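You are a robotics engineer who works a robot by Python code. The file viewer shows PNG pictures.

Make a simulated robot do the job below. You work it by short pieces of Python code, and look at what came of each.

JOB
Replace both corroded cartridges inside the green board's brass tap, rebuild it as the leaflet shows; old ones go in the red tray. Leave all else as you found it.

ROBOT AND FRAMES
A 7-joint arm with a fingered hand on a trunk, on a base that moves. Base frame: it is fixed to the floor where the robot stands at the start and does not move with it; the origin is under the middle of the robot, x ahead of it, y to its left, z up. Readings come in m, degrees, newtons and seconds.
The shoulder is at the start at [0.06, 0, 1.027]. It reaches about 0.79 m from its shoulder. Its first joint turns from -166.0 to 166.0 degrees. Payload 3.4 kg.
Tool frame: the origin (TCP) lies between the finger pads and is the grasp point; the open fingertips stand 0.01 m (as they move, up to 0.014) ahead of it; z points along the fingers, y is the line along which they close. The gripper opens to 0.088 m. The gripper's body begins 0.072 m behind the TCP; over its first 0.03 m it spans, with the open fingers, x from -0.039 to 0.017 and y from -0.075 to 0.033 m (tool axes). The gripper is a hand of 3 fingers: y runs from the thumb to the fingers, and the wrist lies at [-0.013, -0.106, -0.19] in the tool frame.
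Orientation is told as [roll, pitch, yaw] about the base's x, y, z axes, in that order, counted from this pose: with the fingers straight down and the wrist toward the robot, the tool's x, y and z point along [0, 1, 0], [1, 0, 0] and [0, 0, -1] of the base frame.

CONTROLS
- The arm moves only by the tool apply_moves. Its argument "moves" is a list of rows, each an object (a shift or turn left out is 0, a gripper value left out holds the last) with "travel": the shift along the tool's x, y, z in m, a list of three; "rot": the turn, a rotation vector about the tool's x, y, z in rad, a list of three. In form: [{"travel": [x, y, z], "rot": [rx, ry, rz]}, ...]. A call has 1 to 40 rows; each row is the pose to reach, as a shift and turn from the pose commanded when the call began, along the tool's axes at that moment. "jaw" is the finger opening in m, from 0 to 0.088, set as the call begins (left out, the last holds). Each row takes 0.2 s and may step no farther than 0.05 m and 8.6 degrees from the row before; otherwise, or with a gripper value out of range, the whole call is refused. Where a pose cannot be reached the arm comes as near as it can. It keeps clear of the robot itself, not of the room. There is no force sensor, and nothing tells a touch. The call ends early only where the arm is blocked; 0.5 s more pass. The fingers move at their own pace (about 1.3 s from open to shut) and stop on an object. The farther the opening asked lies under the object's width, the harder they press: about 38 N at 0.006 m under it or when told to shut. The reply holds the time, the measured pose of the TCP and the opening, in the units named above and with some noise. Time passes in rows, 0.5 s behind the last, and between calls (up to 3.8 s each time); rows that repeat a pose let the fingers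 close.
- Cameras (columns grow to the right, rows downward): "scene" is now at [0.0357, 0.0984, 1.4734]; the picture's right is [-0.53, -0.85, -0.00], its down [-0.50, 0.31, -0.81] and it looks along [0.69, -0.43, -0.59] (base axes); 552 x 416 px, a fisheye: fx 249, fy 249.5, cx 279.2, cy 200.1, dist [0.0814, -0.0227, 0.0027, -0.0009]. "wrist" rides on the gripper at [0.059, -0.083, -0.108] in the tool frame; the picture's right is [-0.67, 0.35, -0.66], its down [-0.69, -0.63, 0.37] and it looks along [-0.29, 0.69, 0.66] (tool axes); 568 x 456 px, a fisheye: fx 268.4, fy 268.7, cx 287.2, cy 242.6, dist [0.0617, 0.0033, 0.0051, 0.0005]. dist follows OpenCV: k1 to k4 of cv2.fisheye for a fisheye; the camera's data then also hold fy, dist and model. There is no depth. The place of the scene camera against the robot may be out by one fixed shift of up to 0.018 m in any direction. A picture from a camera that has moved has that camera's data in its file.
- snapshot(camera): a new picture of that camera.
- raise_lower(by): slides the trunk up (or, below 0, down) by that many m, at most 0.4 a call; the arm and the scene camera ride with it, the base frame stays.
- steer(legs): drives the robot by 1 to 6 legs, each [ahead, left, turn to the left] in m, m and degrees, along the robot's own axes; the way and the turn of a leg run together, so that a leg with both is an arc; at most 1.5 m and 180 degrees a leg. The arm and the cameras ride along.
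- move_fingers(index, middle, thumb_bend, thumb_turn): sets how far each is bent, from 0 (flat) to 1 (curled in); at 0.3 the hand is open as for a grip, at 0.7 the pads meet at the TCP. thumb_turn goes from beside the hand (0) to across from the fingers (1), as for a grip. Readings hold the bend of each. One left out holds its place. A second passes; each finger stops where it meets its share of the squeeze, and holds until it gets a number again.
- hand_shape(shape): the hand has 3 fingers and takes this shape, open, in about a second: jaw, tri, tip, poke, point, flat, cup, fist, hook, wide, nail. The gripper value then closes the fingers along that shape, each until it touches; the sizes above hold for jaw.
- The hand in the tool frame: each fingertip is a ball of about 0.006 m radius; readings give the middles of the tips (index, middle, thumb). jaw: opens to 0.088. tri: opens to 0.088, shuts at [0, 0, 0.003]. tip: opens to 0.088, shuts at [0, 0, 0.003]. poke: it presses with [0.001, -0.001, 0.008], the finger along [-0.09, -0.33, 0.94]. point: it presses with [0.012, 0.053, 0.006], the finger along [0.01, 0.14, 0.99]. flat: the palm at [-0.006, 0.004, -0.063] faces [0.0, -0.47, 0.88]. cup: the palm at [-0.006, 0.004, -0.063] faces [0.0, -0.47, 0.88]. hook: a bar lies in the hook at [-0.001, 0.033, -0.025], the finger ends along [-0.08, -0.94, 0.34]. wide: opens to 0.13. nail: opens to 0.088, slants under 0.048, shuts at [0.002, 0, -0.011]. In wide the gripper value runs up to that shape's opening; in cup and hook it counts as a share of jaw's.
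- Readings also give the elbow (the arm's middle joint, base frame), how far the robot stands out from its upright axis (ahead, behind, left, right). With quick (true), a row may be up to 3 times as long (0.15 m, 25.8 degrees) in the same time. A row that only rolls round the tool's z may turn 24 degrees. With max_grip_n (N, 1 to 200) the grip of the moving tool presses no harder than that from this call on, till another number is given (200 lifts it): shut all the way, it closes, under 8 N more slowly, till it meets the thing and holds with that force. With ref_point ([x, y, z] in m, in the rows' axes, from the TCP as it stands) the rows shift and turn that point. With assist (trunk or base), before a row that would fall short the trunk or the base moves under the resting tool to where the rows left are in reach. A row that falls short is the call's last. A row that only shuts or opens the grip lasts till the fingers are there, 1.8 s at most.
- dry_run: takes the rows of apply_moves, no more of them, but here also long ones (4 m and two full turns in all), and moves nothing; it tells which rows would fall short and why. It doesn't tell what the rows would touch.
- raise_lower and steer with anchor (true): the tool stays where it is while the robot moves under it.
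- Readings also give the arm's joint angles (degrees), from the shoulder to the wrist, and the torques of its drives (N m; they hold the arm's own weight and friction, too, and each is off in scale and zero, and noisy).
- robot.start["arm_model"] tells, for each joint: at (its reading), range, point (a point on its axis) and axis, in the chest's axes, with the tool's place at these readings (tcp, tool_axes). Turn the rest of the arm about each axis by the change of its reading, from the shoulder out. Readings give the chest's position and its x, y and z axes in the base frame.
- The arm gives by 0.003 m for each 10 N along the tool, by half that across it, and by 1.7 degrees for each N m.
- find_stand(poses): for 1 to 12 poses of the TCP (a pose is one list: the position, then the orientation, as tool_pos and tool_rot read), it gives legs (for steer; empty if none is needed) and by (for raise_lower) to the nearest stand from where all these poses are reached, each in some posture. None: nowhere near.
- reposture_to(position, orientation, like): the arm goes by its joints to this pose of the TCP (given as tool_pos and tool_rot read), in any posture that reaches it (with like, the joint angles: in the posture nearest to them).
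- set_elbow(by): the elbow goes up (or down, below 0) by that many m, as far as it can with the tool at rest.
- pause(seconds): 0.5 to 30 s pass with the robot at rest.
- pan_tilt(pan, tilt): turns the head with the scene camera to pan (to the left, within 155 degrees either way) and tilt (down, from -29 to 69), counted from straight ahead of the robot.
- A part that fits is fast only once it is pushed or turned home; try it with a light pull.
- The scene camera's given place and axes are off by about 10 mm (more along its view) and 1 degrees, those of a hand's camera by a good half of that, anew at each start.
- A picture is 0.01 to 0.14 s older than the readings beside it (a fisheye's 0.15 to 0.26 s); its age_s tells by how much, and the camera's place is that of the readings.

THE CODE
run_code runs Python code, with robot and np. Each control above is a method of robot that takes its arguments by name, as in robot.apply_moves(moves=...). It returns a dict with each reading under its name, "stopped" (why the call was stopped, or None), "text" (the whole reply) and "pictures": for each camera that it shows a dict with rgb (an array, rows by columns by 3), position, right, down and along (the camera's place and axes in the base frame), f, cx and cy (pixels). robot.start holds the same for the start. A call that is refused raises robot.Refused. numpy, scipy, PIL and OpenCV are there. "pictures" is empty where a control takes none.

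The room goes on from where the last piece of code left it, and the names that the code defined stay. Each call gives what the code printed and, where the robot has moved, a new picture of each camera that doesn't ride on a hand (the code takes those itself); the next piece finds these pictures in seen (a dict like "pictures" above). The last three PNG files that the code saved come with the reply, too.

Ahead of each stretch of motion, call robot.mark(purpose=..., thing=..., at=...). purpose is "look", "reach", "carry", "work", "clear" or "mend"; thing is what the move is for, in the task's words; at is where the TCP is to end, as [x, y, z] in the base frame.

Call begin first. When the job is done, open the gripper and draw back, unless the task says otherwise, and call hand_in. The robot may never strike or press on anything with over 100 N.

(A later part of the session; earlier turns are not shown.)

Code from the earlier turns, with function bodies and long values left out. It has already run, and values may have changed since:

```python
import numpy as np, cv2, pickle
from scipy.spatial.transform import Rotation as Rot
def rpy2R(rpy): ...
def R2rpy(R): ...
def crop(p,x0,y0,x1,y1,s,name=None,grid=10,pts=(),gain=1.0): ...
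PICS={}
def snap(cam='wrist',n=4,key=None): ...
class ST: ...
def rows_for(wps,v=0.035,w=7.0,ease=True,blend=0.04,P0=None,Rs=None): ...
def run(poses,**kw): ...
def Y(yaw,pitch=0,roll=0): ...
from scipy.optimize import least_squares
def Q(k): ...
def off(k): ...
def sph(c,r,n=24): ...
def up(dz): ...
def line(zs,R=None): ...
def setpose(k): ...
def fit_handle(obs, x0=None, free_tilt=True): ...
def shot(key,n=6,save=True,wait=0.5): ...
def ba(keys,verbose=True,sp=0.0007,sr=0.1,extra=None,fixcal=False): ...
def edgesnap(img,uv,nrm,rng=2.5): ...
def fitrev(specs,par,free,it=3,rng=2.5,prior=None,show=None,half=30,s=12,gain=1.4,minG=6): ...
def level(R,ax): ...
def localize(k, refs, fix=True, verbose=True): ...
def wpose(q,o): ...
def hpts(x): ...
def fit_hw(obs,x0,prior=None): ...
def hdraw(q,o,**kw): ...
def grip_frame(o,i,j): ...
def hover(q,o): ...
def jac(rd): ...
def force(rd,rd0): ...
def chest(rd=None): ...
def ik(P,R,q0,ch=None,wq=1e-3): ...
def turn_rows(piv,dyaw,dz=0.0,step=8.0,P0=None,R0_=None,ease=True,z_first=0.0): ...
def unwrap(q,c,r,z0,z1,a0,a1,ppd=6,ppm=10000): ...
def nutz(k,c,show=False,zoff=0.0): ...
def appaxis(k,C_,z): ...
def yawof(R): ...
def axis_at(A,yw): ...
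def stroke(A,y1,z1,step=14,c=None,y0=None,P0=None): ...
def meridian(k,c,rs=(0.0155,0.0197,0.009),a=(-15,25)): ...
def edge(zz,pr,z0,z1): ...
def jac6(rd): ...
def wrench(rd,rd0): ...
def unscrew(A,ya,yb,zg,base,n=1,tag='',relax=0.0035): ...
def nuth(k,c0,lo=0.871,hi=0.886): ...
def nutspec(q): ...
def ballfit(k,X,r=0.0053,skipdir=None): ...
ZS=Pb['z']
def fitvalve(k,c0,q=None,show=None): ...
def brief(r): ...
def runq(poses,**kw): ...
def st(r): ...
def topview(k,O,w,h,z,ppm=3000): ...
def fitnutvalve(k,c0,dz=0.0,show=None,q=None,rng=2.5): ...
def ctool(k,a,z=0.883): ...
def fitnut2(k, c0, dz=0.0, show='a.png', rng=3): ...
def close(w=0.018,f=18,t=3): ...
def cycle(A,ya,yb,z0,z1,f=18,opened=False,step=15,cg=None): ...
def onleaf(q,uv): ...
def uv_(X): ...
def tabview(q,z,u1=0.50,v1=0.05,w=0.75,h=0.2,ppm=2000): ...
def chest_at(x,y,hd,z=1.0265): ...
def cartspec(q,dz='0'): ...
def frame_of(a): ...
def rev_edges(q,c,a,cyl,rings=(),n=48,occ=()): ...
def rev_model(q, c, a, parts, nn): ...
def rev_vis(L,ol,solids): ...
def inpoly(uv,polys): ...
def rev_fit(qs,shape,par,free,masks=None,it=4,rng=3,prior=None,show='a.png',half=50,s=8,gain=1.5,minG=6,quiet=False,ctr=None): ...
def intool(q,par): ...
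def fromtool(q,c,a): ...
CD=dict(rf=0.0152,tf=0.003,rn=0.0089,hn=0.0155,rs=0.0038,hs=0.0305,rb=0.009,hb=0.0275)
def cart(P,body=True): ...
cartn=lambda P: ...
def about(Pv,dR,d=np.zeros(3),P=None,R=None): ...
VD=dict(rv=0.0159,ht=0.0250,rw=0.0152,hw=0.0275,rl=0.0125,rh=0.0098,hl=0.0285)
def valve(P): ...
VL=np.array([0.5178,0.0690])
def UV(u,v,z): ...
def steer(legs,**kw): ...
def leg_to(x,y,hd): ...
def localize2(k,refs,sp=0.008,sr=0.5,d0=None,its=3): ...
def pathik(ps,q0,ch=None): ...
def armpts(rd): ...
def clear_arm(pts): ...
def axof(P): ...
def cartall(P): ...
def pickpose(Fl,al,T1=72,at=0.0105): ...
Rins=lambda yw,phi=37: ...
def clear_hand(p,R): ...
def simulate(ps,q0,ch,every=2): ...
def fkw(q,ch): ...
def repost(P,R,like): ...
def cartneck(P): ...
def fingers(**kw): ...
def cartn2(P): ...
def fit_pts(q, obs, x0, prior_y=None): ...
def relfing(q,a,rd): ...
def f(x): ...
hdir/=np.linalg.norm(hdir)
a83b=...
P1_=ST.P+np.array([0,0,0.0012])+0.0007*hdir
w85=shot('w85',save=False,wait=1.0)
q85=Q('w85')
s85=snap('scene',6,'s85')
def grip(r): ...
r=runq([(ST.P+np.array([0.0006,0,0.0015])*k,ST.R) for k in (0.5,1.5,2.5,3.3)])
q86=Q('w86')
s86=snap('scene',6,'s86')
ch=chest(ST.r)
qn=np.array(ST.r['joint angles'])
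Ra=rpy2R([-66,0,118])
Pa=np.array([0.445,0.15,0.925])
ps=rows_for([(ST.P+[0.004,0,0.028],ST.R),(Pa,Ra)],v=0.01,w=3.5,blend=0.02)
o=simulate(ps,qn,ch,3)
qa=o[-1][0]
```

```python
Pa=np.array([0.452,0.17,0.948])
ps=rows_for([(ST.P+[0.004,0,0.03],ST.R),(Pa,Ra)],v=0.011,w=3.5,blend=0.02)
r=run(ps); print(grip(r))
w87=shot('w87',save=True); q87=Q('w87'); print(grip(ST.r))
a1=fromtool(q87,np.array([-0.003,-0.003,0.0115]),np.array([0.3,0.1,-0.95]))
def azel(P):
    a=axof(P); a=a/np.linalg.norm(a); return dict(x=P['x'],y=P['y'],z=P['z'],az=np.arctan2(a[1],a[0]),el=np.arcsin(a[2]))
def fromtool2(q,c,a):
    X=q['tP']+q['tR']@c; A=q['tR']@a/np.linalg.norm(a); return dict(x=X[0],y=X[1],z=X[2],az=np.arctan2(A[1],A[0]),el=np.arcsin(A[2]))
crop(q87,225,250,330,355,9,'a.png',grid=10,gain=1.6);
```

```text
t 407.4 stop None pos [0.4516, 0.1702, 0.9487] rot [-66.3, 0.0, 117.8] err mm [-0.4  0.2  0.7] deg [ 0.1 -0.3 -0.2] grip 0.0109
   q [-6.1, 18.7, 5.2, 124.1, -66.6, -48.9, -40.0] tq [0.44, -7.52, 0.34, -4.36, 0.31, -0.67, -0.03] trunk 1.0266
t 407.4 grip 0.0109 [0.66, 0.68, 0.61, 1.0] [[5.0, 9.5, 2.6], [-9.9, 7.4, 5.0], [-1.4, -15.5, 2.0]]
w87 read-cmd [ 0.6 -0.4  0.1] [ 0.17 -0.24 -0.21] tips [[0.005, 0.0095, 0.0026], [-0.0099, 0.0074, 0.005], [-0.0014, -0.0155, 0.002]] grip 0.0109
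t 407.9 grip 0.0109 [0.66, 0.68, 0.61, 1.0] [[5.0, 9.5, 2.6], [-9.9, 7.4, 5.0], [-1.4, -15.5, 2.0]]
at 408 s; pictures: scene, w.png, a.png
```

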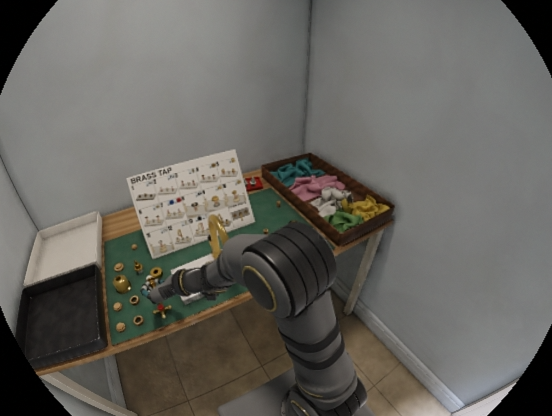

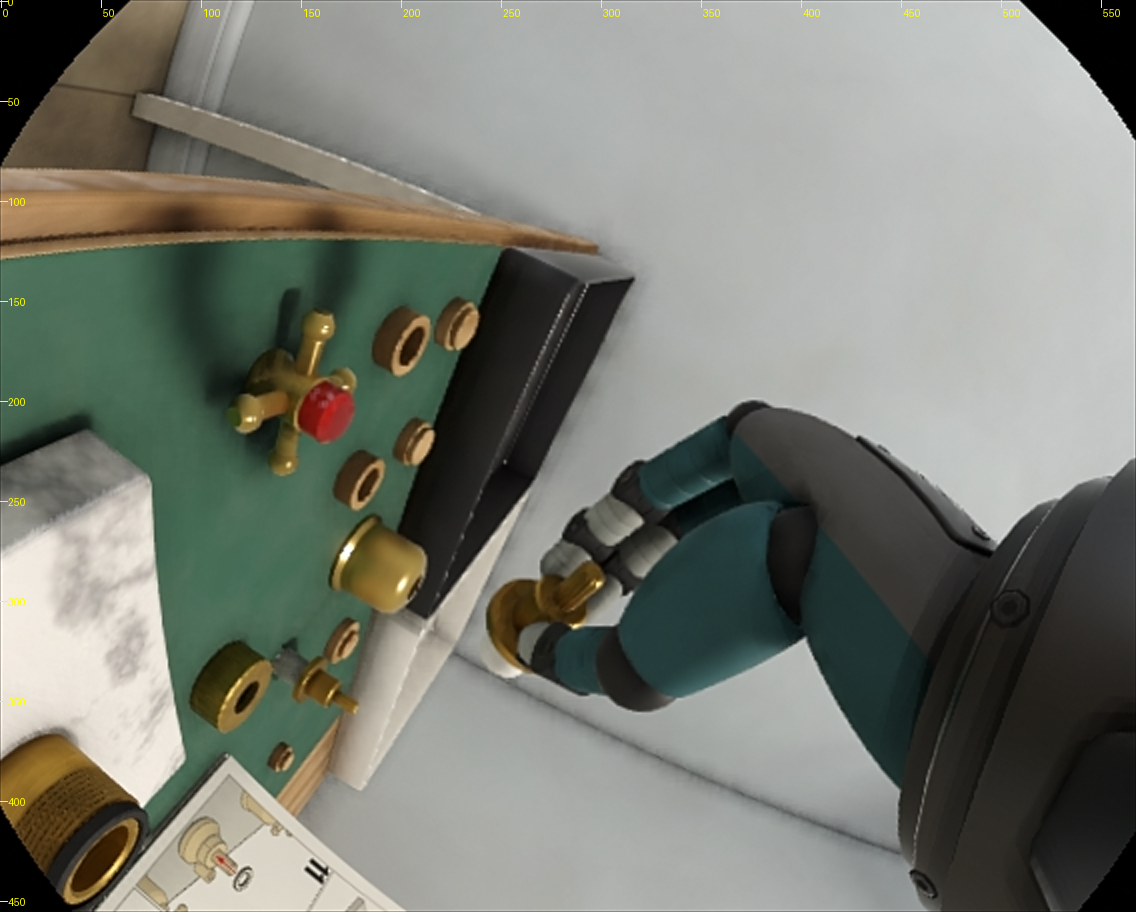

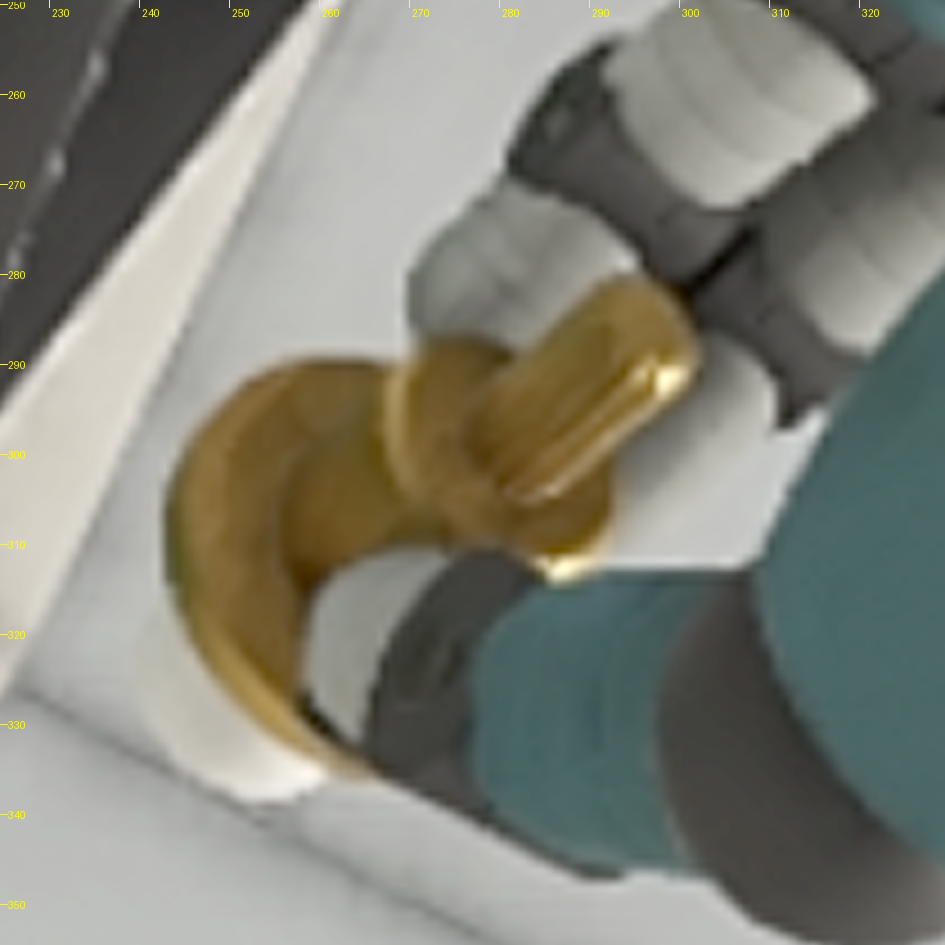

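```python
TH87=[[(257,328),(257,318),(264,309),(285,309),(306,311),(312,295),(320,285),(340,260),(340,370),(290,348),(264,335)]]
def fit_held(k,c0,a0,masks=None,show='a.png',ysd=0.0007,rng=3,shape=None):
    """pose of the held part; depth along the view is tied to the middle of the three fingertips"""
    q=Q(k); t=np.array(PICS[k]['rd']['fingertips'])
    par=fromtool2(q,np.array(c0),np.array(a0))
    par=rev_fit([q],shape or cartn2,par,['x','y','z','az','el'],show=show,rng=rng,it=6,half=50,s=9,gain=1.6,masks=masks or [TH87[0:1][0:1][0] and TH87],prior={n:(par[n],0.002) for n in 'xyz'})
    return par,relfing(q,par,PICS[k]['rd'])
a1=fit_pts(q87,[(0.0296,(296.5,286)),(0.0147,(280,300)),(0,(264.5,312.5)),(-0.0238,(251,324))],[*(q87['tP']+q87['tR']@np.array([-0.002,-0.003,0.0115])),-2.7,0.2],-0.0025)
c_,a_=intool(q87,a1); print(c_,a_)
a87,(cT,aT)=fit_held('w87',c_,a_)
```

```text
[-0.00133595 -0.00408384  0.01365546] [ 0.19680177  0.13636937 -0.97091321]
{'x': '0.4654+-0.30', 'y': '0.1712+-0.42', 'z': '0.9445+-0.05', 'az': '-2.8067+-4.62', 'el': '0.1863+-3.30'} n 120 cost 1.42
c [-1.5 -4.6 12.5] axis [ 0.221  0.147 -0.964] phi 15.4
    idx a 13.0 b -4.1 y 12.1 r 13.0
    mid a 7.1 b 9.7 y 10.9 r 14.8
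    th a 8.5 b 2.2 y -12.2 r 12.5
at 408 s; pictures: a.png
```

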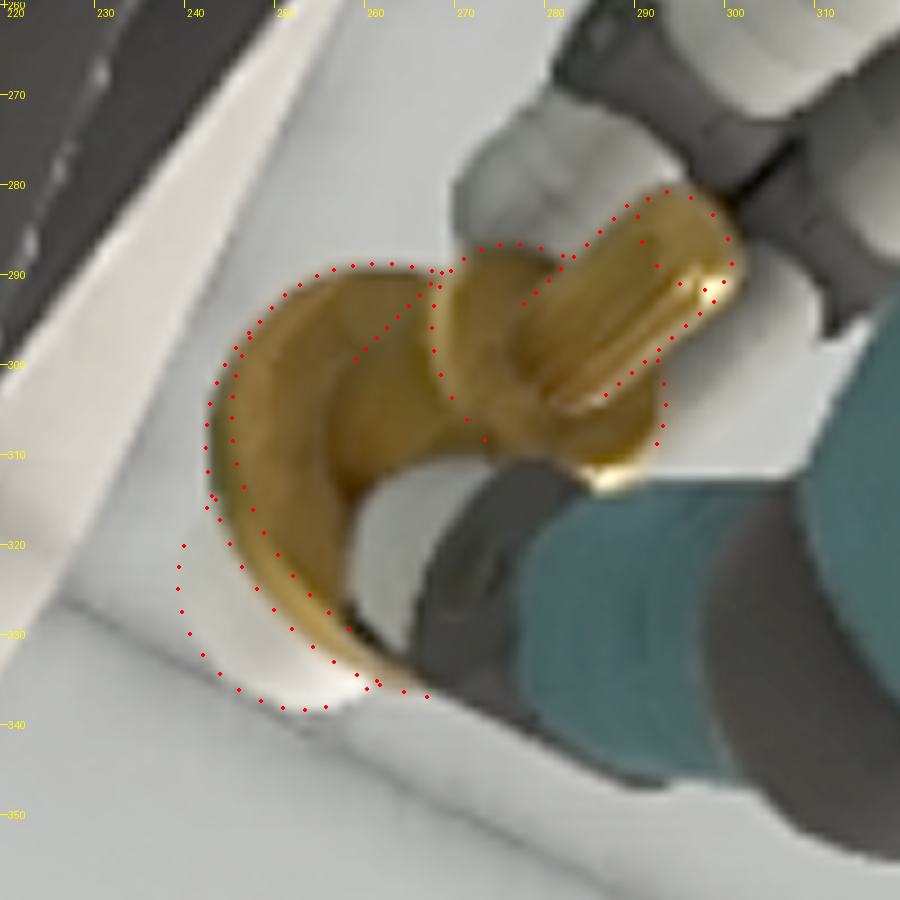

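```python
def upright(yw,aT):
    R=Y(yw); a=R@aT; v=np.cross(a,[0,0,1.]); s_=np.linalg.norm(v)
    return Rot.from_rotvec(v/max(s_,1e-9)*np.arcsin(s_)).as_matrix()@R
aT2=aT+np.array([-0.04,0,0]); aT2/=np.linalg.norm(aT2)
Rb=upright(-35,aT2); Pb=np.array([0.505,0.13,0.962]); qa=np.array(ST.r['joint angles']); ch=chest(ST.r)
print('at valve',clear_hand(np.array([*VL,0.90]),Rb), np.round(ik(np.array([*VL,0.90]),Rb,np.array([0,25,15,105,-60,50,100.]),ch)[0]))
ob=ik(Pb,Rb,np.array([0,25,15,105,-60,50,100.]),ch); print(np.round(ob[0]),round(ob[1],3)); qb=ob[0]; lo=9
for s_ in np.linspace(0,1,9):
    P_,R_,pts=fkw(qa+(qb-qa)*s_,ch); tip=P_+R_@(cT-0.0238*aT); lo=min(lo,tip[2]); print(round(s_,2),np.round(P_,3),np.round(R2rpy(R_)),np.round(clear_hand(P_,R_),3),clear_arm(pts).min(),'tip',np.round(tip,3))
if lo>0.875:
    robot.mark(purpose='carry',thing='new cartridge into the left valve',at=[float(VL[0]),float(VL[1]),0.90])
    r=repost(Pb,Rb,qb); print(grip(r))
    w88=shot('w88'); print(grip(ST.r))
```

```text
at valve (np.float64(0.052076996968650396), np.float64(0.09831869957465023)) [-11.  28.  16. 103. -74.  47. 124.]
[-16.  27.  20.  93. -64.  58. 115.] 0.001
0.0 [0.453 0.169 0.949] [-66.  -0. 118.] [0.091 0.087] 0.094 tip [0.488 0.178 0.941]
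0.12 [0.468 0.166 0.927] [-52.  -5. 105.] [0.107 0.094] 0.101 tip [0.501 0.168 0.909]
0.25 [0.479 0.161 0.913] [-38.  -7.  89.] [0.122 0.097] 0.114 tip [0.506 0.155 0.888]
0.38 [0.487 0.156 0.907] [-27.  -7.  70.] [0.127 0.098] 0.131 tip [0.507 0.144 0.878]
0.5 [0.494 0.151 0.908] [-18.  -7.  50.] [0.129 0.104] 0.15 tip [0.504 0.137 0.875]
0.62 [0.499 0.148 0.914] [-11.  -7.  29.] [0.136 0.114] 0.167 tip [0.502 0.134 0.88 ]
0.75 [0.503 0.144 0.926] [-4. -7.  8.] [0.145 0.129] 0.179 tip [0.5   0.134 0.89 ]
0.88 [0.505 0.138 0.942] [  3.  -8. -14.] [0.124 0.145] 0.188 tip [0.501 0.134 0.905]
1.0 [0.505 0.13  0.962] [ 11.  -9. -36.] [0.111 0.16 ] 0.198 tip [0.503 0.131 0.925]
Traceback (most recent call last):
  File "code158", line 12, in <module>
    r=repost(Pb,Rb,qb); print(grip(r))
  File "code139", line 5, in repost
    r=robot.reposture_to(position=[float(x) for x in P],orientation=[float(x) for x in R2rpy(R)],like=[float(x) for x in like])
Refused: it found no way there; nothing moved
at 408 s; pictures: scene
```

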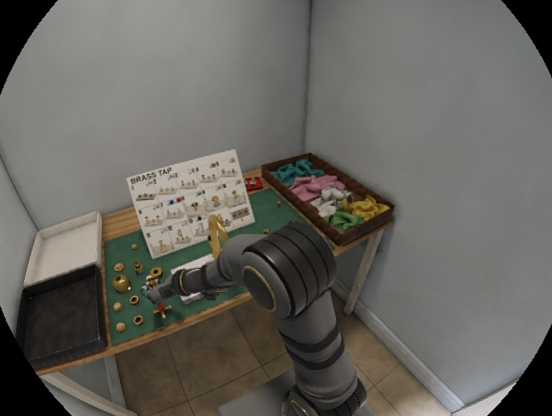

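```python
for yw,Pb in ((-18,np.array([0.50,0.135,0.97])),(-5,np.array([0.495,0.145,0.975])),(10,np.array([0.49,0.155,0.975]))):
    Rb=upright(yw,aT2)
    ob=ik(Pb,Rb,np.array([-8,22,12,105,-62,45,85.]),ch); qb=ob[0]; zs=[];tips=[];cl=[]
    for s_ in np.linspace(0,1,17):
        P_,R_,pts=fkw(qa+(qb-qa)*s_,ch); zs.append(P_[2]); tips.append((P_+R_@(cT-0.0238*aT))[2]); cl.append(min(clear_hand(P_,R_)))
    print(yw,np.round(qb),round(ob[1],3),'dip',round(0.949-min(zs),3),'tip',round(min(tips),3),'clear',round(min(cl),3))
    try:
        r=repost(Pb,Rb,qb); print(grip(r)); break
    except robot.Refused as e: print('refused',e)
w88=shot('w88'); print(grip(ST.r))
```

```text
-18 [-15.  19.  16. 101. -63.  41. 102.] 0.001 dip 0.029 tip 0.89 clear 0.087
refused it found no way there; nothing moved
-5 [-11.  16.  18. 104. -60.  30.  89.] 0.001 dip 0.019 tip 0.902 clear 0.087
t 411.6 stop None pos [0.4948, 0.1456, 0.975] rot [10.4, -8.4, -5.8] err mm [-0.2  0.6  0. ] deg [-0.2  0.2 -0. ] grip 0.0105
   q [-13.4, 16.3, 15.0, 104.1, -58.1, 29.5, 87.8] tq [0.19, -8.05, 0.69, -5.69, -0.25, -0.19, -0.02] trunk 1.0262
t 411.6 grip 0.0105 [0.67, 0.69, 0.62, 1.0] [[5.0, 9.5, 2.6], [-7.8, 6.6, 4.0], [0.0, -16.4, 2.6]]
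w88 read-cmd [ 0.4 -0.1  0.5] [-0.18  0.11  0.09] tips [[0.005, 0.0095, 0.0026], [-0.0078, 0.0066, 0.004], [0.0, -0.0164, 0.0026]] grip 0.0101
t 412.1 grip 0.0101 [0.66, 0.69, 0.62, 1.0] [[5.0, 9.5, 2.6], [-7.8, 6.6, 4.0], [0.0, -16.4, 2.6]]
at 412 s; pictures: scene, w.png
```

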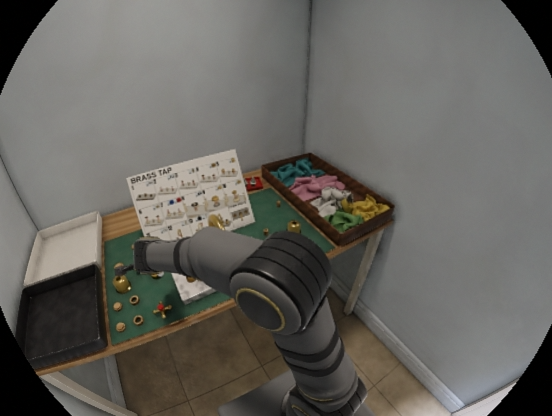

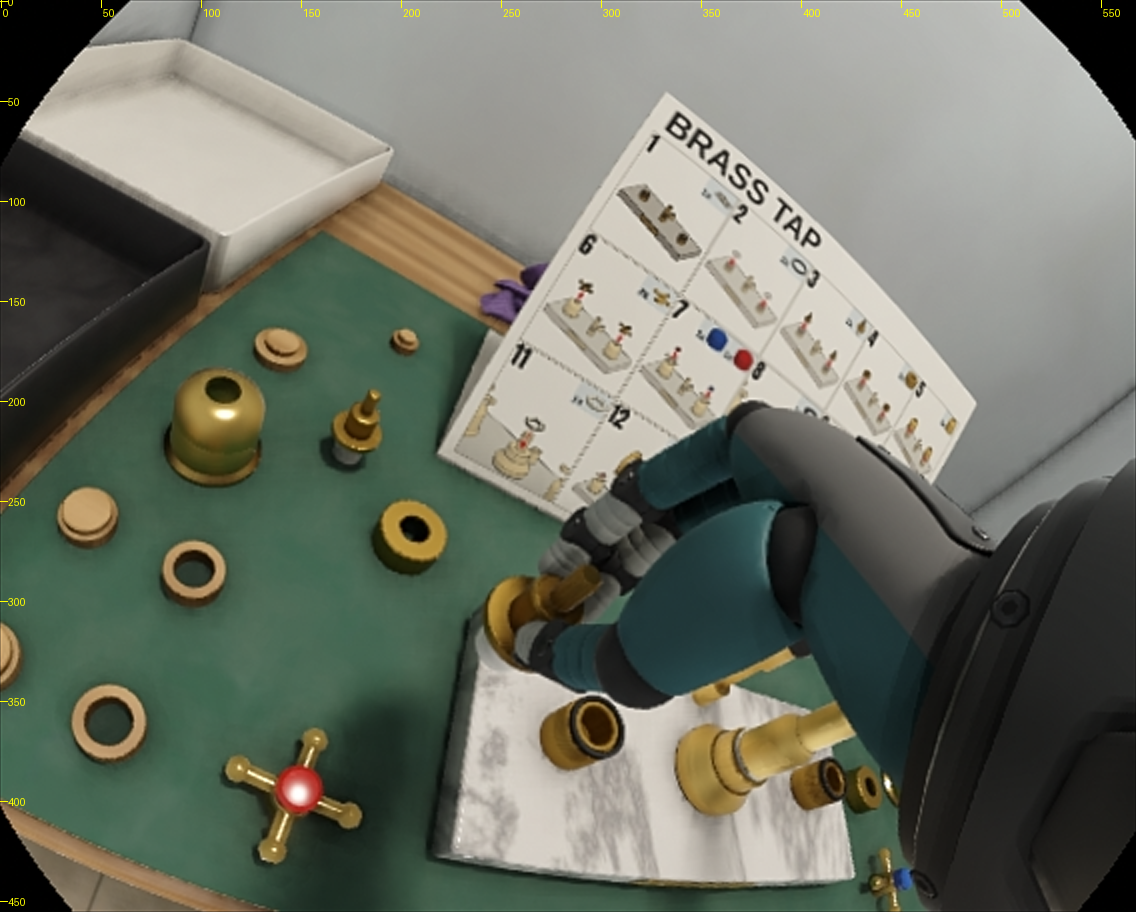

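```python
q88=localize2('w88',['w42','w38'],sp=0.003,sr=0.3)
a88,(cT,aT)=fit_held('w88',cT,aT)
Ri=upright(-35,aT)
def hoverpose(V,zb,R,cT,aT,OFF=np.zeros(3)): return np.array([V[0],V[1],zb])-R@(cT-CD['hb']*aT)-OFF
Hh_=hoverpose(VL,0.8836+0.008,Ri,cT,aT,off('w88')); print(Hh_)
ps=rows_for([(Hh_+[-0.002,0.012,0.022],Ri),(Hh_,Ri)],v=0.018,w=5,blend=0.02); o=simulate(ps,ST.r['joint angles'],chest(ST.r),3)
r=run(ps); print(grip(r),clear_arm(armpts(r)))
w89=shot('w89'); q89=localize2('w89',['w42','w38'],sp=0.003,sr=0.3)
```

```text
w88 n [37, 32] d [ 0.2 -0.6 -0.3] [-0.    0.02 -0.05] off [ 0.7 -0.7  0.3] rms 0.05
{'x': '0.4938+-0.27', 'y': '0.1462+-0.12', 'z': '0.9612+-0.39', 'az': '-0.2025+-63.86', 'el': '1.6233+-3.84'} n 118 cost 1.26
c [-0.8 -4.1 13.7] axis [ 0.186  0.095 -0.978] phi 12.0
    idx a 13.2 b -3.6 y 12.3 r 12.9
    mid a 9.2 b 8.6 y 9.8 r 13.1
    th a 9.9 b 1.3 y -13.2 r 13.4
[0.51838774 0.06663638 0.92909493]
0 [0.496 0.141 0.973] [-14  16  14 104 -59  31  90] e 0.0 arm-spout 0.168 hand spout/table [0.116 0.172] wrist [0.36 0.11 1.14]
3 [0.506 0.11  0.962] [-16  19  12 102 -60  39 101] e 0.0 arm-spout 0.154 hand spout/table [0.082 0.162] wrist [0.37 0.11 1.13]
6 [0.516 0.077 0.947] [-16  23   9  99 -58  47 109] e 0.0 arm-spout 0.138 hand spout/table [0.05  0.146] wrist [0.39 0.11 1.12]
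8 [0.518 0.067 0.929] [-16  24   8 101 -61  44 112] e 0.0 arm-spout 0.128 hand spout/table [0.042 0.128] wrist [0.39 0.1  1.1 ]
t 414.5 stop None pos [0.5179, 0.0671, 0.9283] rot [10.6, -5.6, -35.8] err mm [-0.5  0.5 -0.8] deg [-0.2 -0.  -0.3] grip 0.0101
   q [-16.6, 23.8, 7.4, 101.2, -60.3, 44.1, 111.4] tq [-0.05, -8.98, 0.12, -4.87, -0.49, -0.05, 0.06] trunk 1.0262
t 414.5 grip 0.0101 [0.66, 0.69, 0.62, 1.0] [[5.0, 9.5, 2.6], [-7.8, 6.6, 4.0], [0.0, -16.4, 2.6]] [0.34  0.262 0.162 0.129]
w89 read-cmd [-0.4  0.9 -0.3] [-0.17 -0.02 -0.13] tips [[0.005, 0.0095, 0.0026], [-0.0078, 0.0066, 0.004], [0.0, -0.0164, 0.0026]] grip 0.0101
w89 n [60, 60] d [ 0.8 -0.1  0.8] [-0.08  0.01 -0.1 ] off [0.4 0.7 0.5] rms 0.07
at 415 s; pictures: scene, a.png, w.png
```

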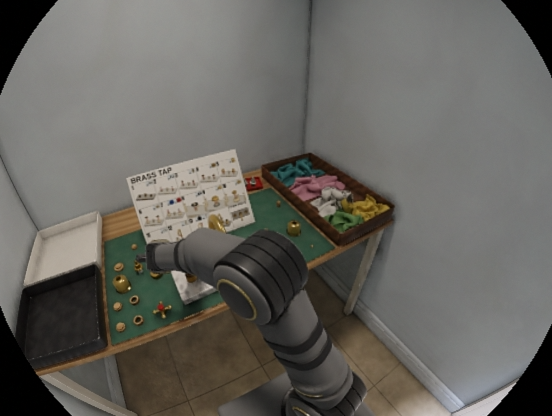

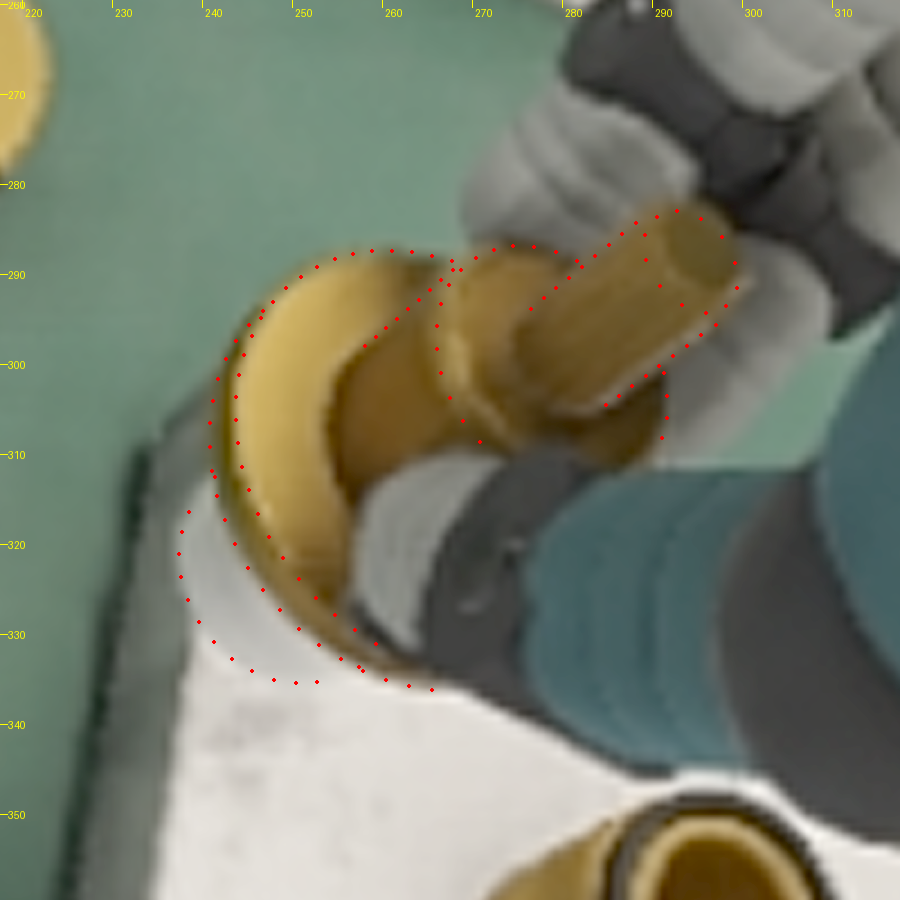

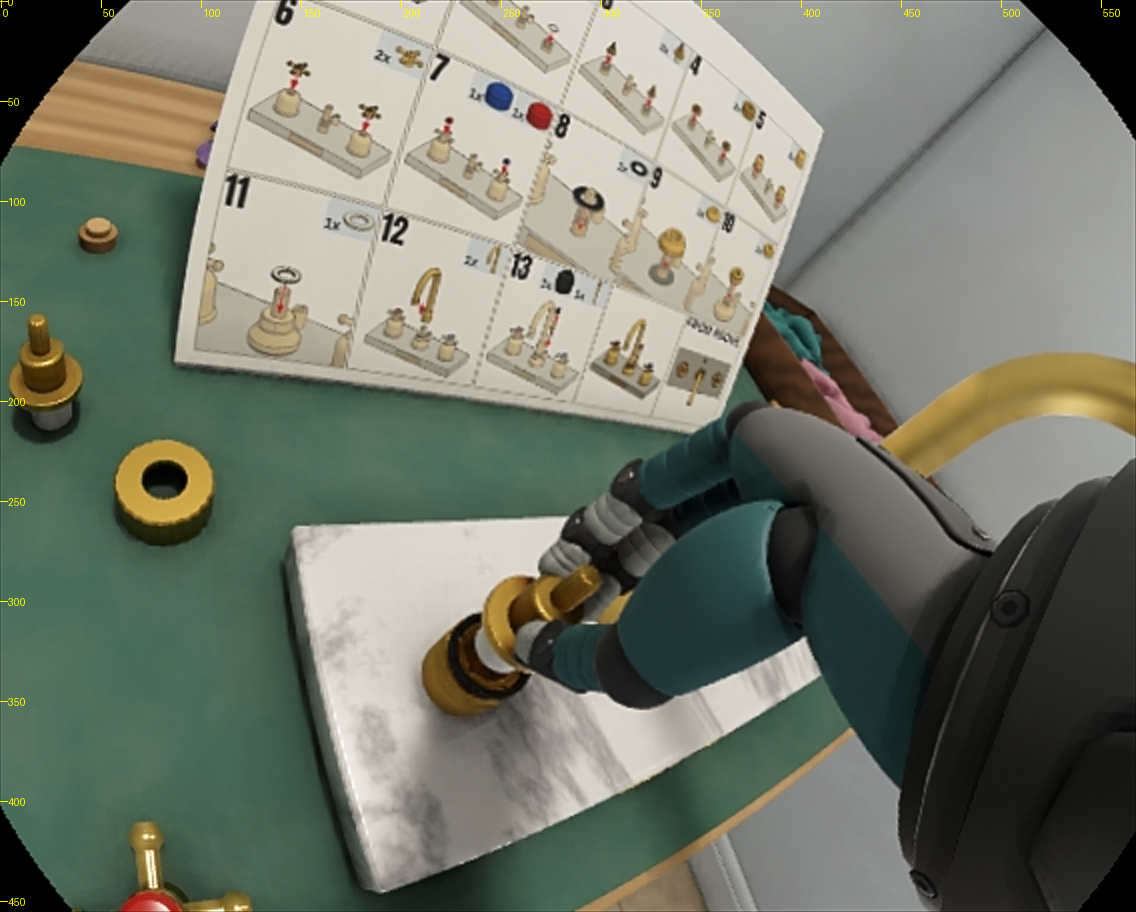

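```python
VD.update(hl=0.0268,rh=0.0096,rl=0.0124,rw=0.0148,hw=0.0272)
def valve2(P):
    g=type('g',(),VD)
    return [('c',g.rv,0,-90,90),('s',g.rv,0,g.ht),('c',g.rl,g.hl),('c',g.rh,g.hl),('c',0.0153,0.0255,-100,100)],[(g.rv,0,0.024)]
MKV=[[(236,318),(241,305),(243,292),(270,280),(290,340),(262,338),(250,338),(239,331)]]
v89=rev_fit([q89],valve2,dict(x=VL[0],y=VL[1],z=ZS),['x','y'],masks=[MKV],half=36,s=12,rng=2,gain=1.8,show='b.png')
a89,(cT,aT)=fit_held('w89',cT,aT)
def bottom(a): return np.array([a['x'],a['y'],a['z']])-CD['hb']*axof(a)/np.linalg.norm(axof(a))
B_=bottom(a89); print('bottom',B_,'rel',np.round((B_[:2]-[v89['x'],v89['y']])*1e3,1),'axis',np.round(axof(a89),3))
ray_=B_-q89['position']; print('ray',np.round(ray_/np.linalg.norm(ray_),2))
```

```text
{'x': '0.5178+-0.05', 'y': '0.0693+-0.05'} n 139 cost 1.56
{'x': '0.5170+-0.16', 'y': '0.0713+-0.20', 'z': '0.9173+-0.37', 'az': '-0.7769+-249.28', 'el': '1.5596+-4.53'} n 122 cost 1.34
c [-0.1 -5.  12.1] axis [ 0.181  0.108 -0.978] phi 12.2
    idx a 11.8 b -3.2 y 13.2 r 13.7
    mid a 7.8 b 9.0 y 10.7 r 14.1
    th a 8.1 b 1.7 y -12.3 r 12.5
bottom [0.51681231 0.07150098 0.89346021] rel [-1.   2.2] axis [ 0.008 -0.008  1.   ]
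ray [ 0.29 -0.47 -0.83]
at 415 s; pictures: b.png, a.png
```

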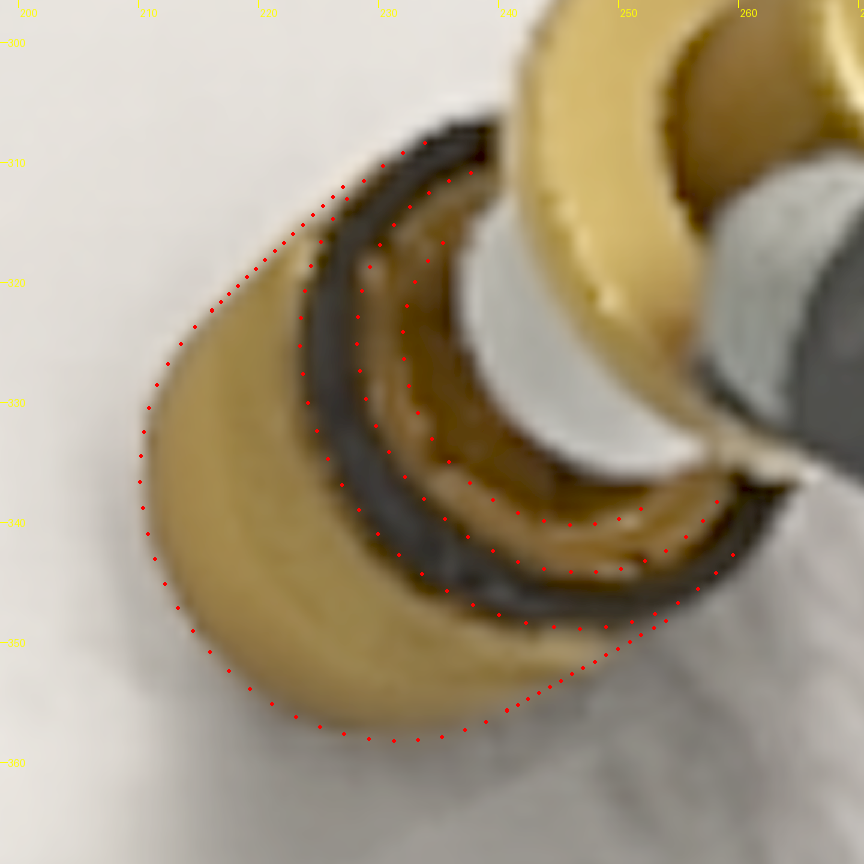

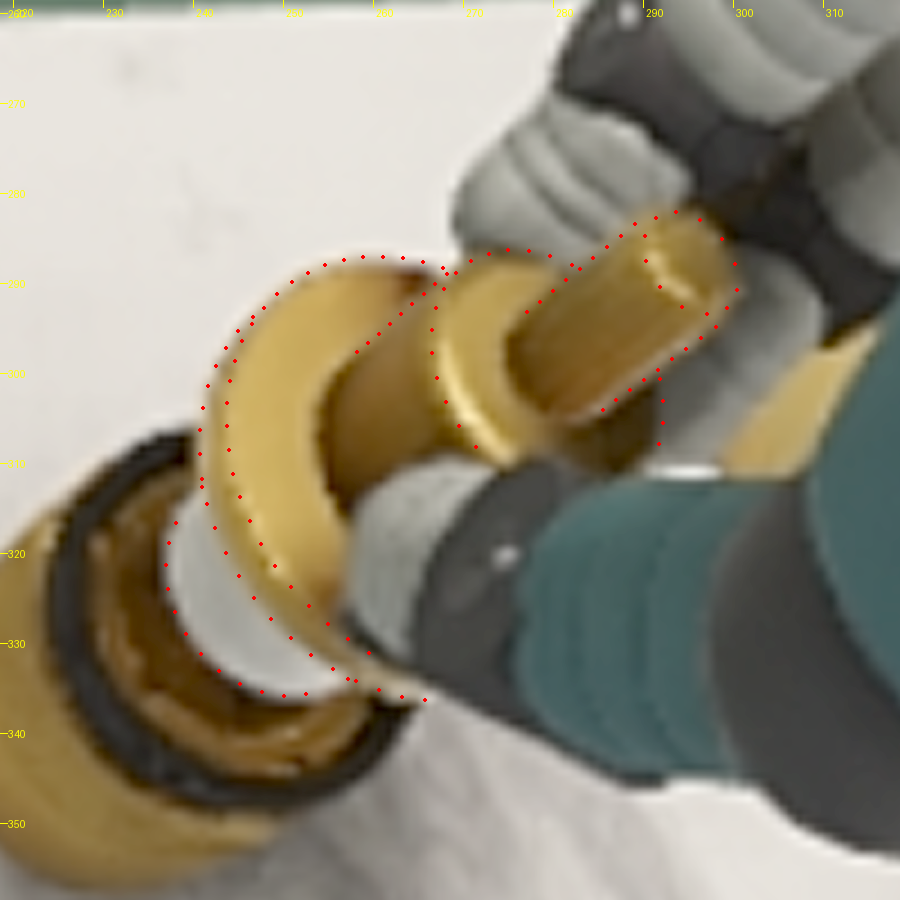

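```python
P1_=ST.P+np.array([0.0005,-0.0014,-0.0062])
r=runq(rows_for([(P1_,ST.R)],v=0.003))
w90=shot('w90',save=False); q90=localize2('w90',['w42','w38'],sp=0.003,sr=0.3)
def depthfix(k,a,dth=0.0004):
    q=Q(k); c_,a_=intool(q,a); t=np.array(PICS[k]['rd']['fingertips']); u=q['tR'].T@(np.array([a['x'],a['y'],a['z']])-q['position']); u/=np.linalg.norm(u)
    def rr(s):
        d=t-(c_+s*u); return np.linalg.norm(d-np.outer(d@a_,a_),axis=1)
    s=least_squares(lambda s:[(rr(s[0])[2]-rr(s[0])[:2].mean()-dth)*1e3,s[0]*1e3*0.3],[0.],x_scale=1e-3).x[0]
    X=np.array([a['x'],a['y'],a['z']])+q['tR']@u*s; print('depth shift',round(s*1e3,1),'radii',np.round(rr(s)*1e3,1))
    return {**a,'x':X[0],'y':X[1],'z':X[2]}
v90=rev_fit([q90],valve2,dict(x=VL[0],y=VL[1],z=ZS),['x','y'],masks=[MKV],half=36,s=12,rng=2,gain=1.8,show='b.png')
a90,_=fit_held('w90',cT,aT); a90=depthfix('w90',a90)
B_=bottom(a90); print('bottom',B_,'rel',np.round((B_[:2]-[v90['x'],v90['y']])*1e3,1),'axis',np.round(axof(a90),3))
```

```text
w90 read-cmd [ 0.6 -0.2 -0.3] [-0.22 -0.03 -0.12] tips [[0.005, 0.0095, 0.0026], [-0.0078, 0.0066, 0.004], [0.0, -0.0164, 0.0026]] grip 0.0101
w90 n [60, 60] d [-0.3 -0.   0.8] [-0.04  0.01 -0.08] off [ 0.3 -0.3  0.5] rms 0.07
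{'x': '0.5179+-0.05', 'y': '0.0693+-0.05'} n 136 cost 1.59
{'x': '0.5173+-0.16', 'y': '0.0691+-0.21', 'z': '0.9113+-0.38', 'az': '-0.6608+-381.47', 'el': '1.5633+-4.42'} n 122 cost 1.24
c [ 0.  -5.1 11.9] axis [ 0.182  0.105 -0.978] phi 12.1
    idx a 11.5 b -3.2 y 13.4 r 13.8
    mid a 7.5 b 9.1 y 10.9 r 14.3
    th a 7.9 b 1.7 y -12.1 r 12.3
depth shift 1.8 radii [12.9 13.2 13.3]
bottom [0.51773901 0.06822162 0.88606164] rel [-0.1 -1.1] axis [ 0.006 -0.005  1.   ]
at 417 s; pictures: scene, b.png, a.png
```

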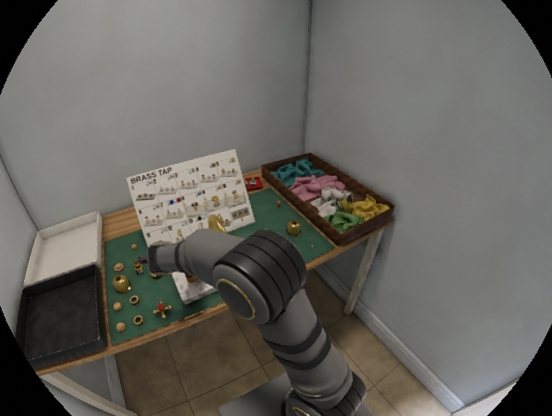

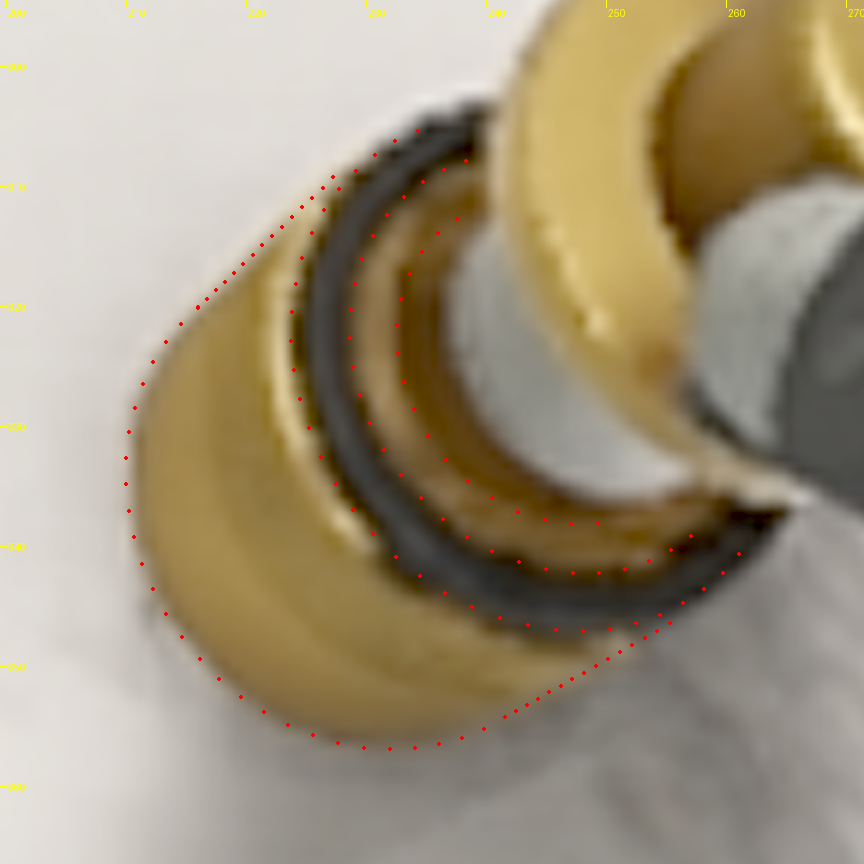

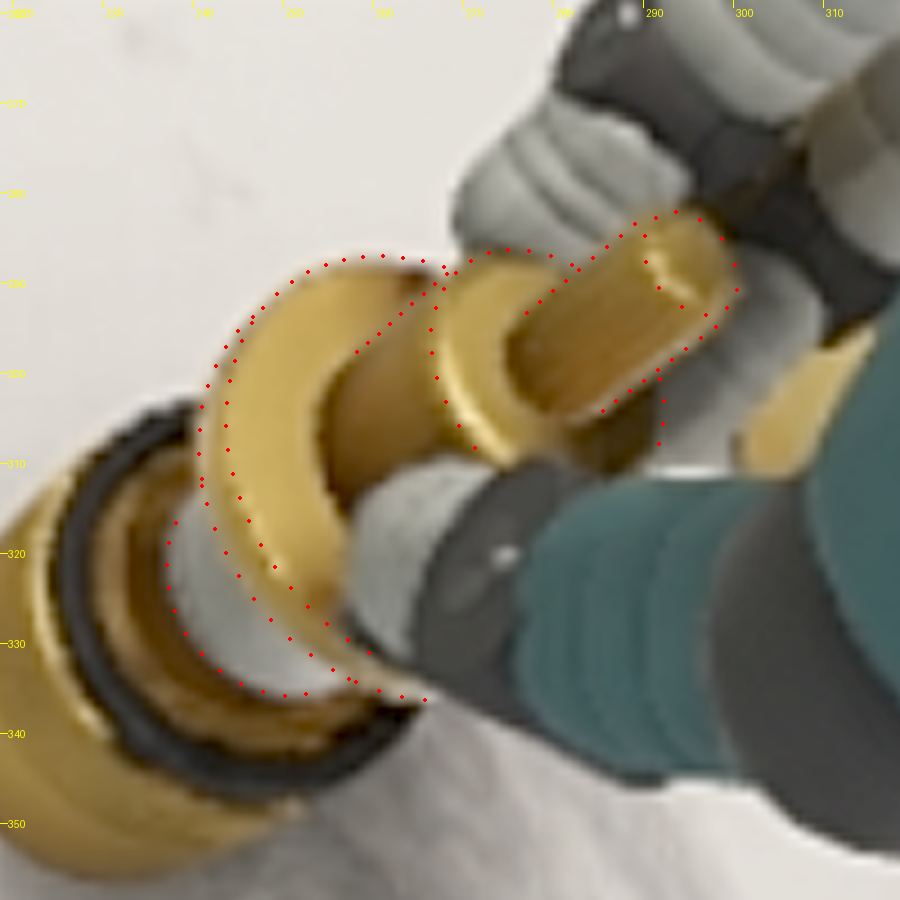

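```python
rA=dict(ST.r); P0=ST.P.copy()
r=runq([(P0+[0.0001,0.0008,-0.001],ST.R)]+[(P0+[0.0001,0.0008,-z],ST.R) for z in (0.002,0.0035,0.005,0.0065)]); print(st(r),force(r,rA),grip(r))
w91=shot('w91',save=False); q91=localize2('w91',['w42','w38'],sp=0.003,sr=0.3)
a91,_=fit_held('w91',cT,aT); a91=depthfix('w91',a91); B_=bottom(a91); print('bottom',B_,'axis',np.round(axof(a91),3))
```

```text
t 418.0 err [-1.   1.1  0.6] yaw -35.6 grip 0.0102 q [-17, 25, 7, 102, -62, 43, 114] [-0.6 -0.2 -0. ] t 418.0 grip 0.0102 [0.66, 0.69, 0.62, 1.0] [[5.0, 9.5, 2.6], [-7.8, 6.6, 4.0], [0.0, -16.4, 2.6]]
w91 read-cmd [-0.8  0.6  0.4] [-0.16 -0.   -0.14] tips [[0.005, 0.0095, 0.0026], [-0.0078, 0.0066, 0.004], [0.0, -0.0164, 0.0026]] grip 0.0102
w91 n [60, 60] d [ 1.  -0.3  0.6] [-0.08  0.01 -0.08] off [0.3 0.4 1. ] rms 0.07
{'x': '0.5174+-0.14', 'y': '0.0707+-0.18', 'z': '0.9048+-0.33', 'az': '-1.0367+-52.95', 'el': '1.5263+-4.46'} n 124 cost 1.28
c [ 0.1 -5.2 12.4] axis [ 0.164  0.137 -0.977] phi 12.4
    idx a 12.4 b -3.2 y 13.0 r 13.6
    mid a 8.5 b 9.1 y 10.7 r 14.2
    th a 8.0 b 1.7 y -12.3 r 12.5
depth shift 1.5 radii [12.8 13.3 13.3]
bottom [0.5173246  0.07085442 0.87986881] axis [ 0.023 -0.038  0.999]
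at 418 s; pictures: scene, a.png
```

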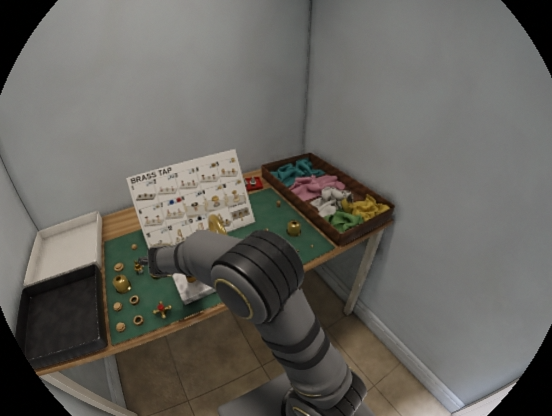

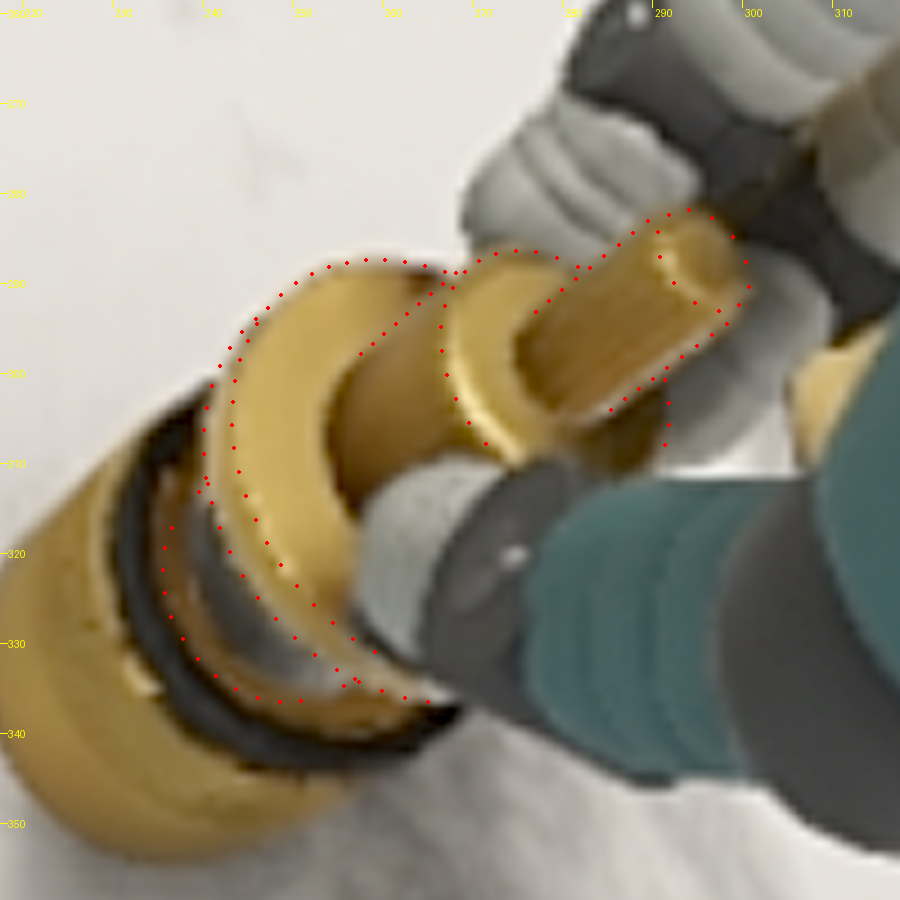

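```python
robot.mark(purpose='work',thing='new cartridge into the left valve',at=up(-0.017).tolist())
r=runq(line([-0.002,-0.005,-0.008,-0.011,-0.013])); print(st(r),force(r,rA),grip(r)); rB=dict(r)
if force(r,rA)[2]<6:
    r=runq(line([-0.0015,-0.003,-0.004])); print(st(r),force(r,rB),grip(r))
w92=shot('w92',save=False); q92=localize2('w92',['w42','w38'],sp=0.003,sr=0.3)
cartn3=lambda P:(cartn2(P)[0][:6],cartn2(P)[1])
a92,_=fit_held('w92',cT,aT,shape=cartn3); a92=depthfix('w92',a92); print(a92,np.round(axof(a92),3))
```

```text
t 420.1 err [-1.8  1.1  1.5] yaw -35.6 grip 0.011 q [-18, 26, 6, 102, -64, 42, 116] [-0.2  0.5  0.5] t 420.1 grip 0.011 [0.66, 0.69, 0.61, 1.0] [[5.0, 9.5, 2.6], [-7.8, 6.6, 4.0], [0.0, -16.4, 2.6]]
t 421.2 err [0.3 1.3 0.8] yaw -35.6 grip 0.0101 q [-18, 27, 6, 102, -64, 42, 117] [-0.7  1.2  3.6] t 421.2 grip 0.0101 [0.67, 0.69, 0.62, 1.0] [[4.7, 8.8, 2.6], [-9.5, 7.2, 2.4], [-0.2, -16.6, 3.8]]
w92 read-cmd [-0.1  0.5  1.4] [-0.09 -0.11 -0.11] tips [[0.0047, 0.0088, 0.0026], [-0.0091, 0.0065, 0.0038], [-0.0002, -0.0162, 0.002]] grip 0.0105
w92 n [60, 60] d [0.4 0.2 0.8] [-0.08  0.02 -0.02] off [0.4 0.7 2.2] rms 0.08
{'x': '0.5176+-0.21', 'y': '0.0704+-0.22', 'z': '0.8905+-0.43', 'az': '-1.4134+-90.13', 'el': '1.5321+-7.73'} n 106 cost 1.15
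c [ 0.  -4.7 10.8] axis [ 0.157  0.124 -0.98 ] phi 11.5
    idx a 10.5 b -3.3 y 12.1 r 12.7
    mid a 6.8 b 10.0 y 10.3 r 14.5
    th a 7.2 b 1.6 y -12.4 r 12.6
depth shift 1.1 radii [12.1 13.8 13.3]
{'x': np.float64(0.5179692464491298), 'y': np.float64(0.06983104962037905), 'z': np.float64(0.8896478026677075), 'az': -1.41337623605096, 'el': 1.5321049420317998, 'tx': 0.0, 'ty': 0.0, 'cost': 1.1537560434976153} [ 0.006 -0.038  0.999]
at 422 s; pictures: scene, a.png
```

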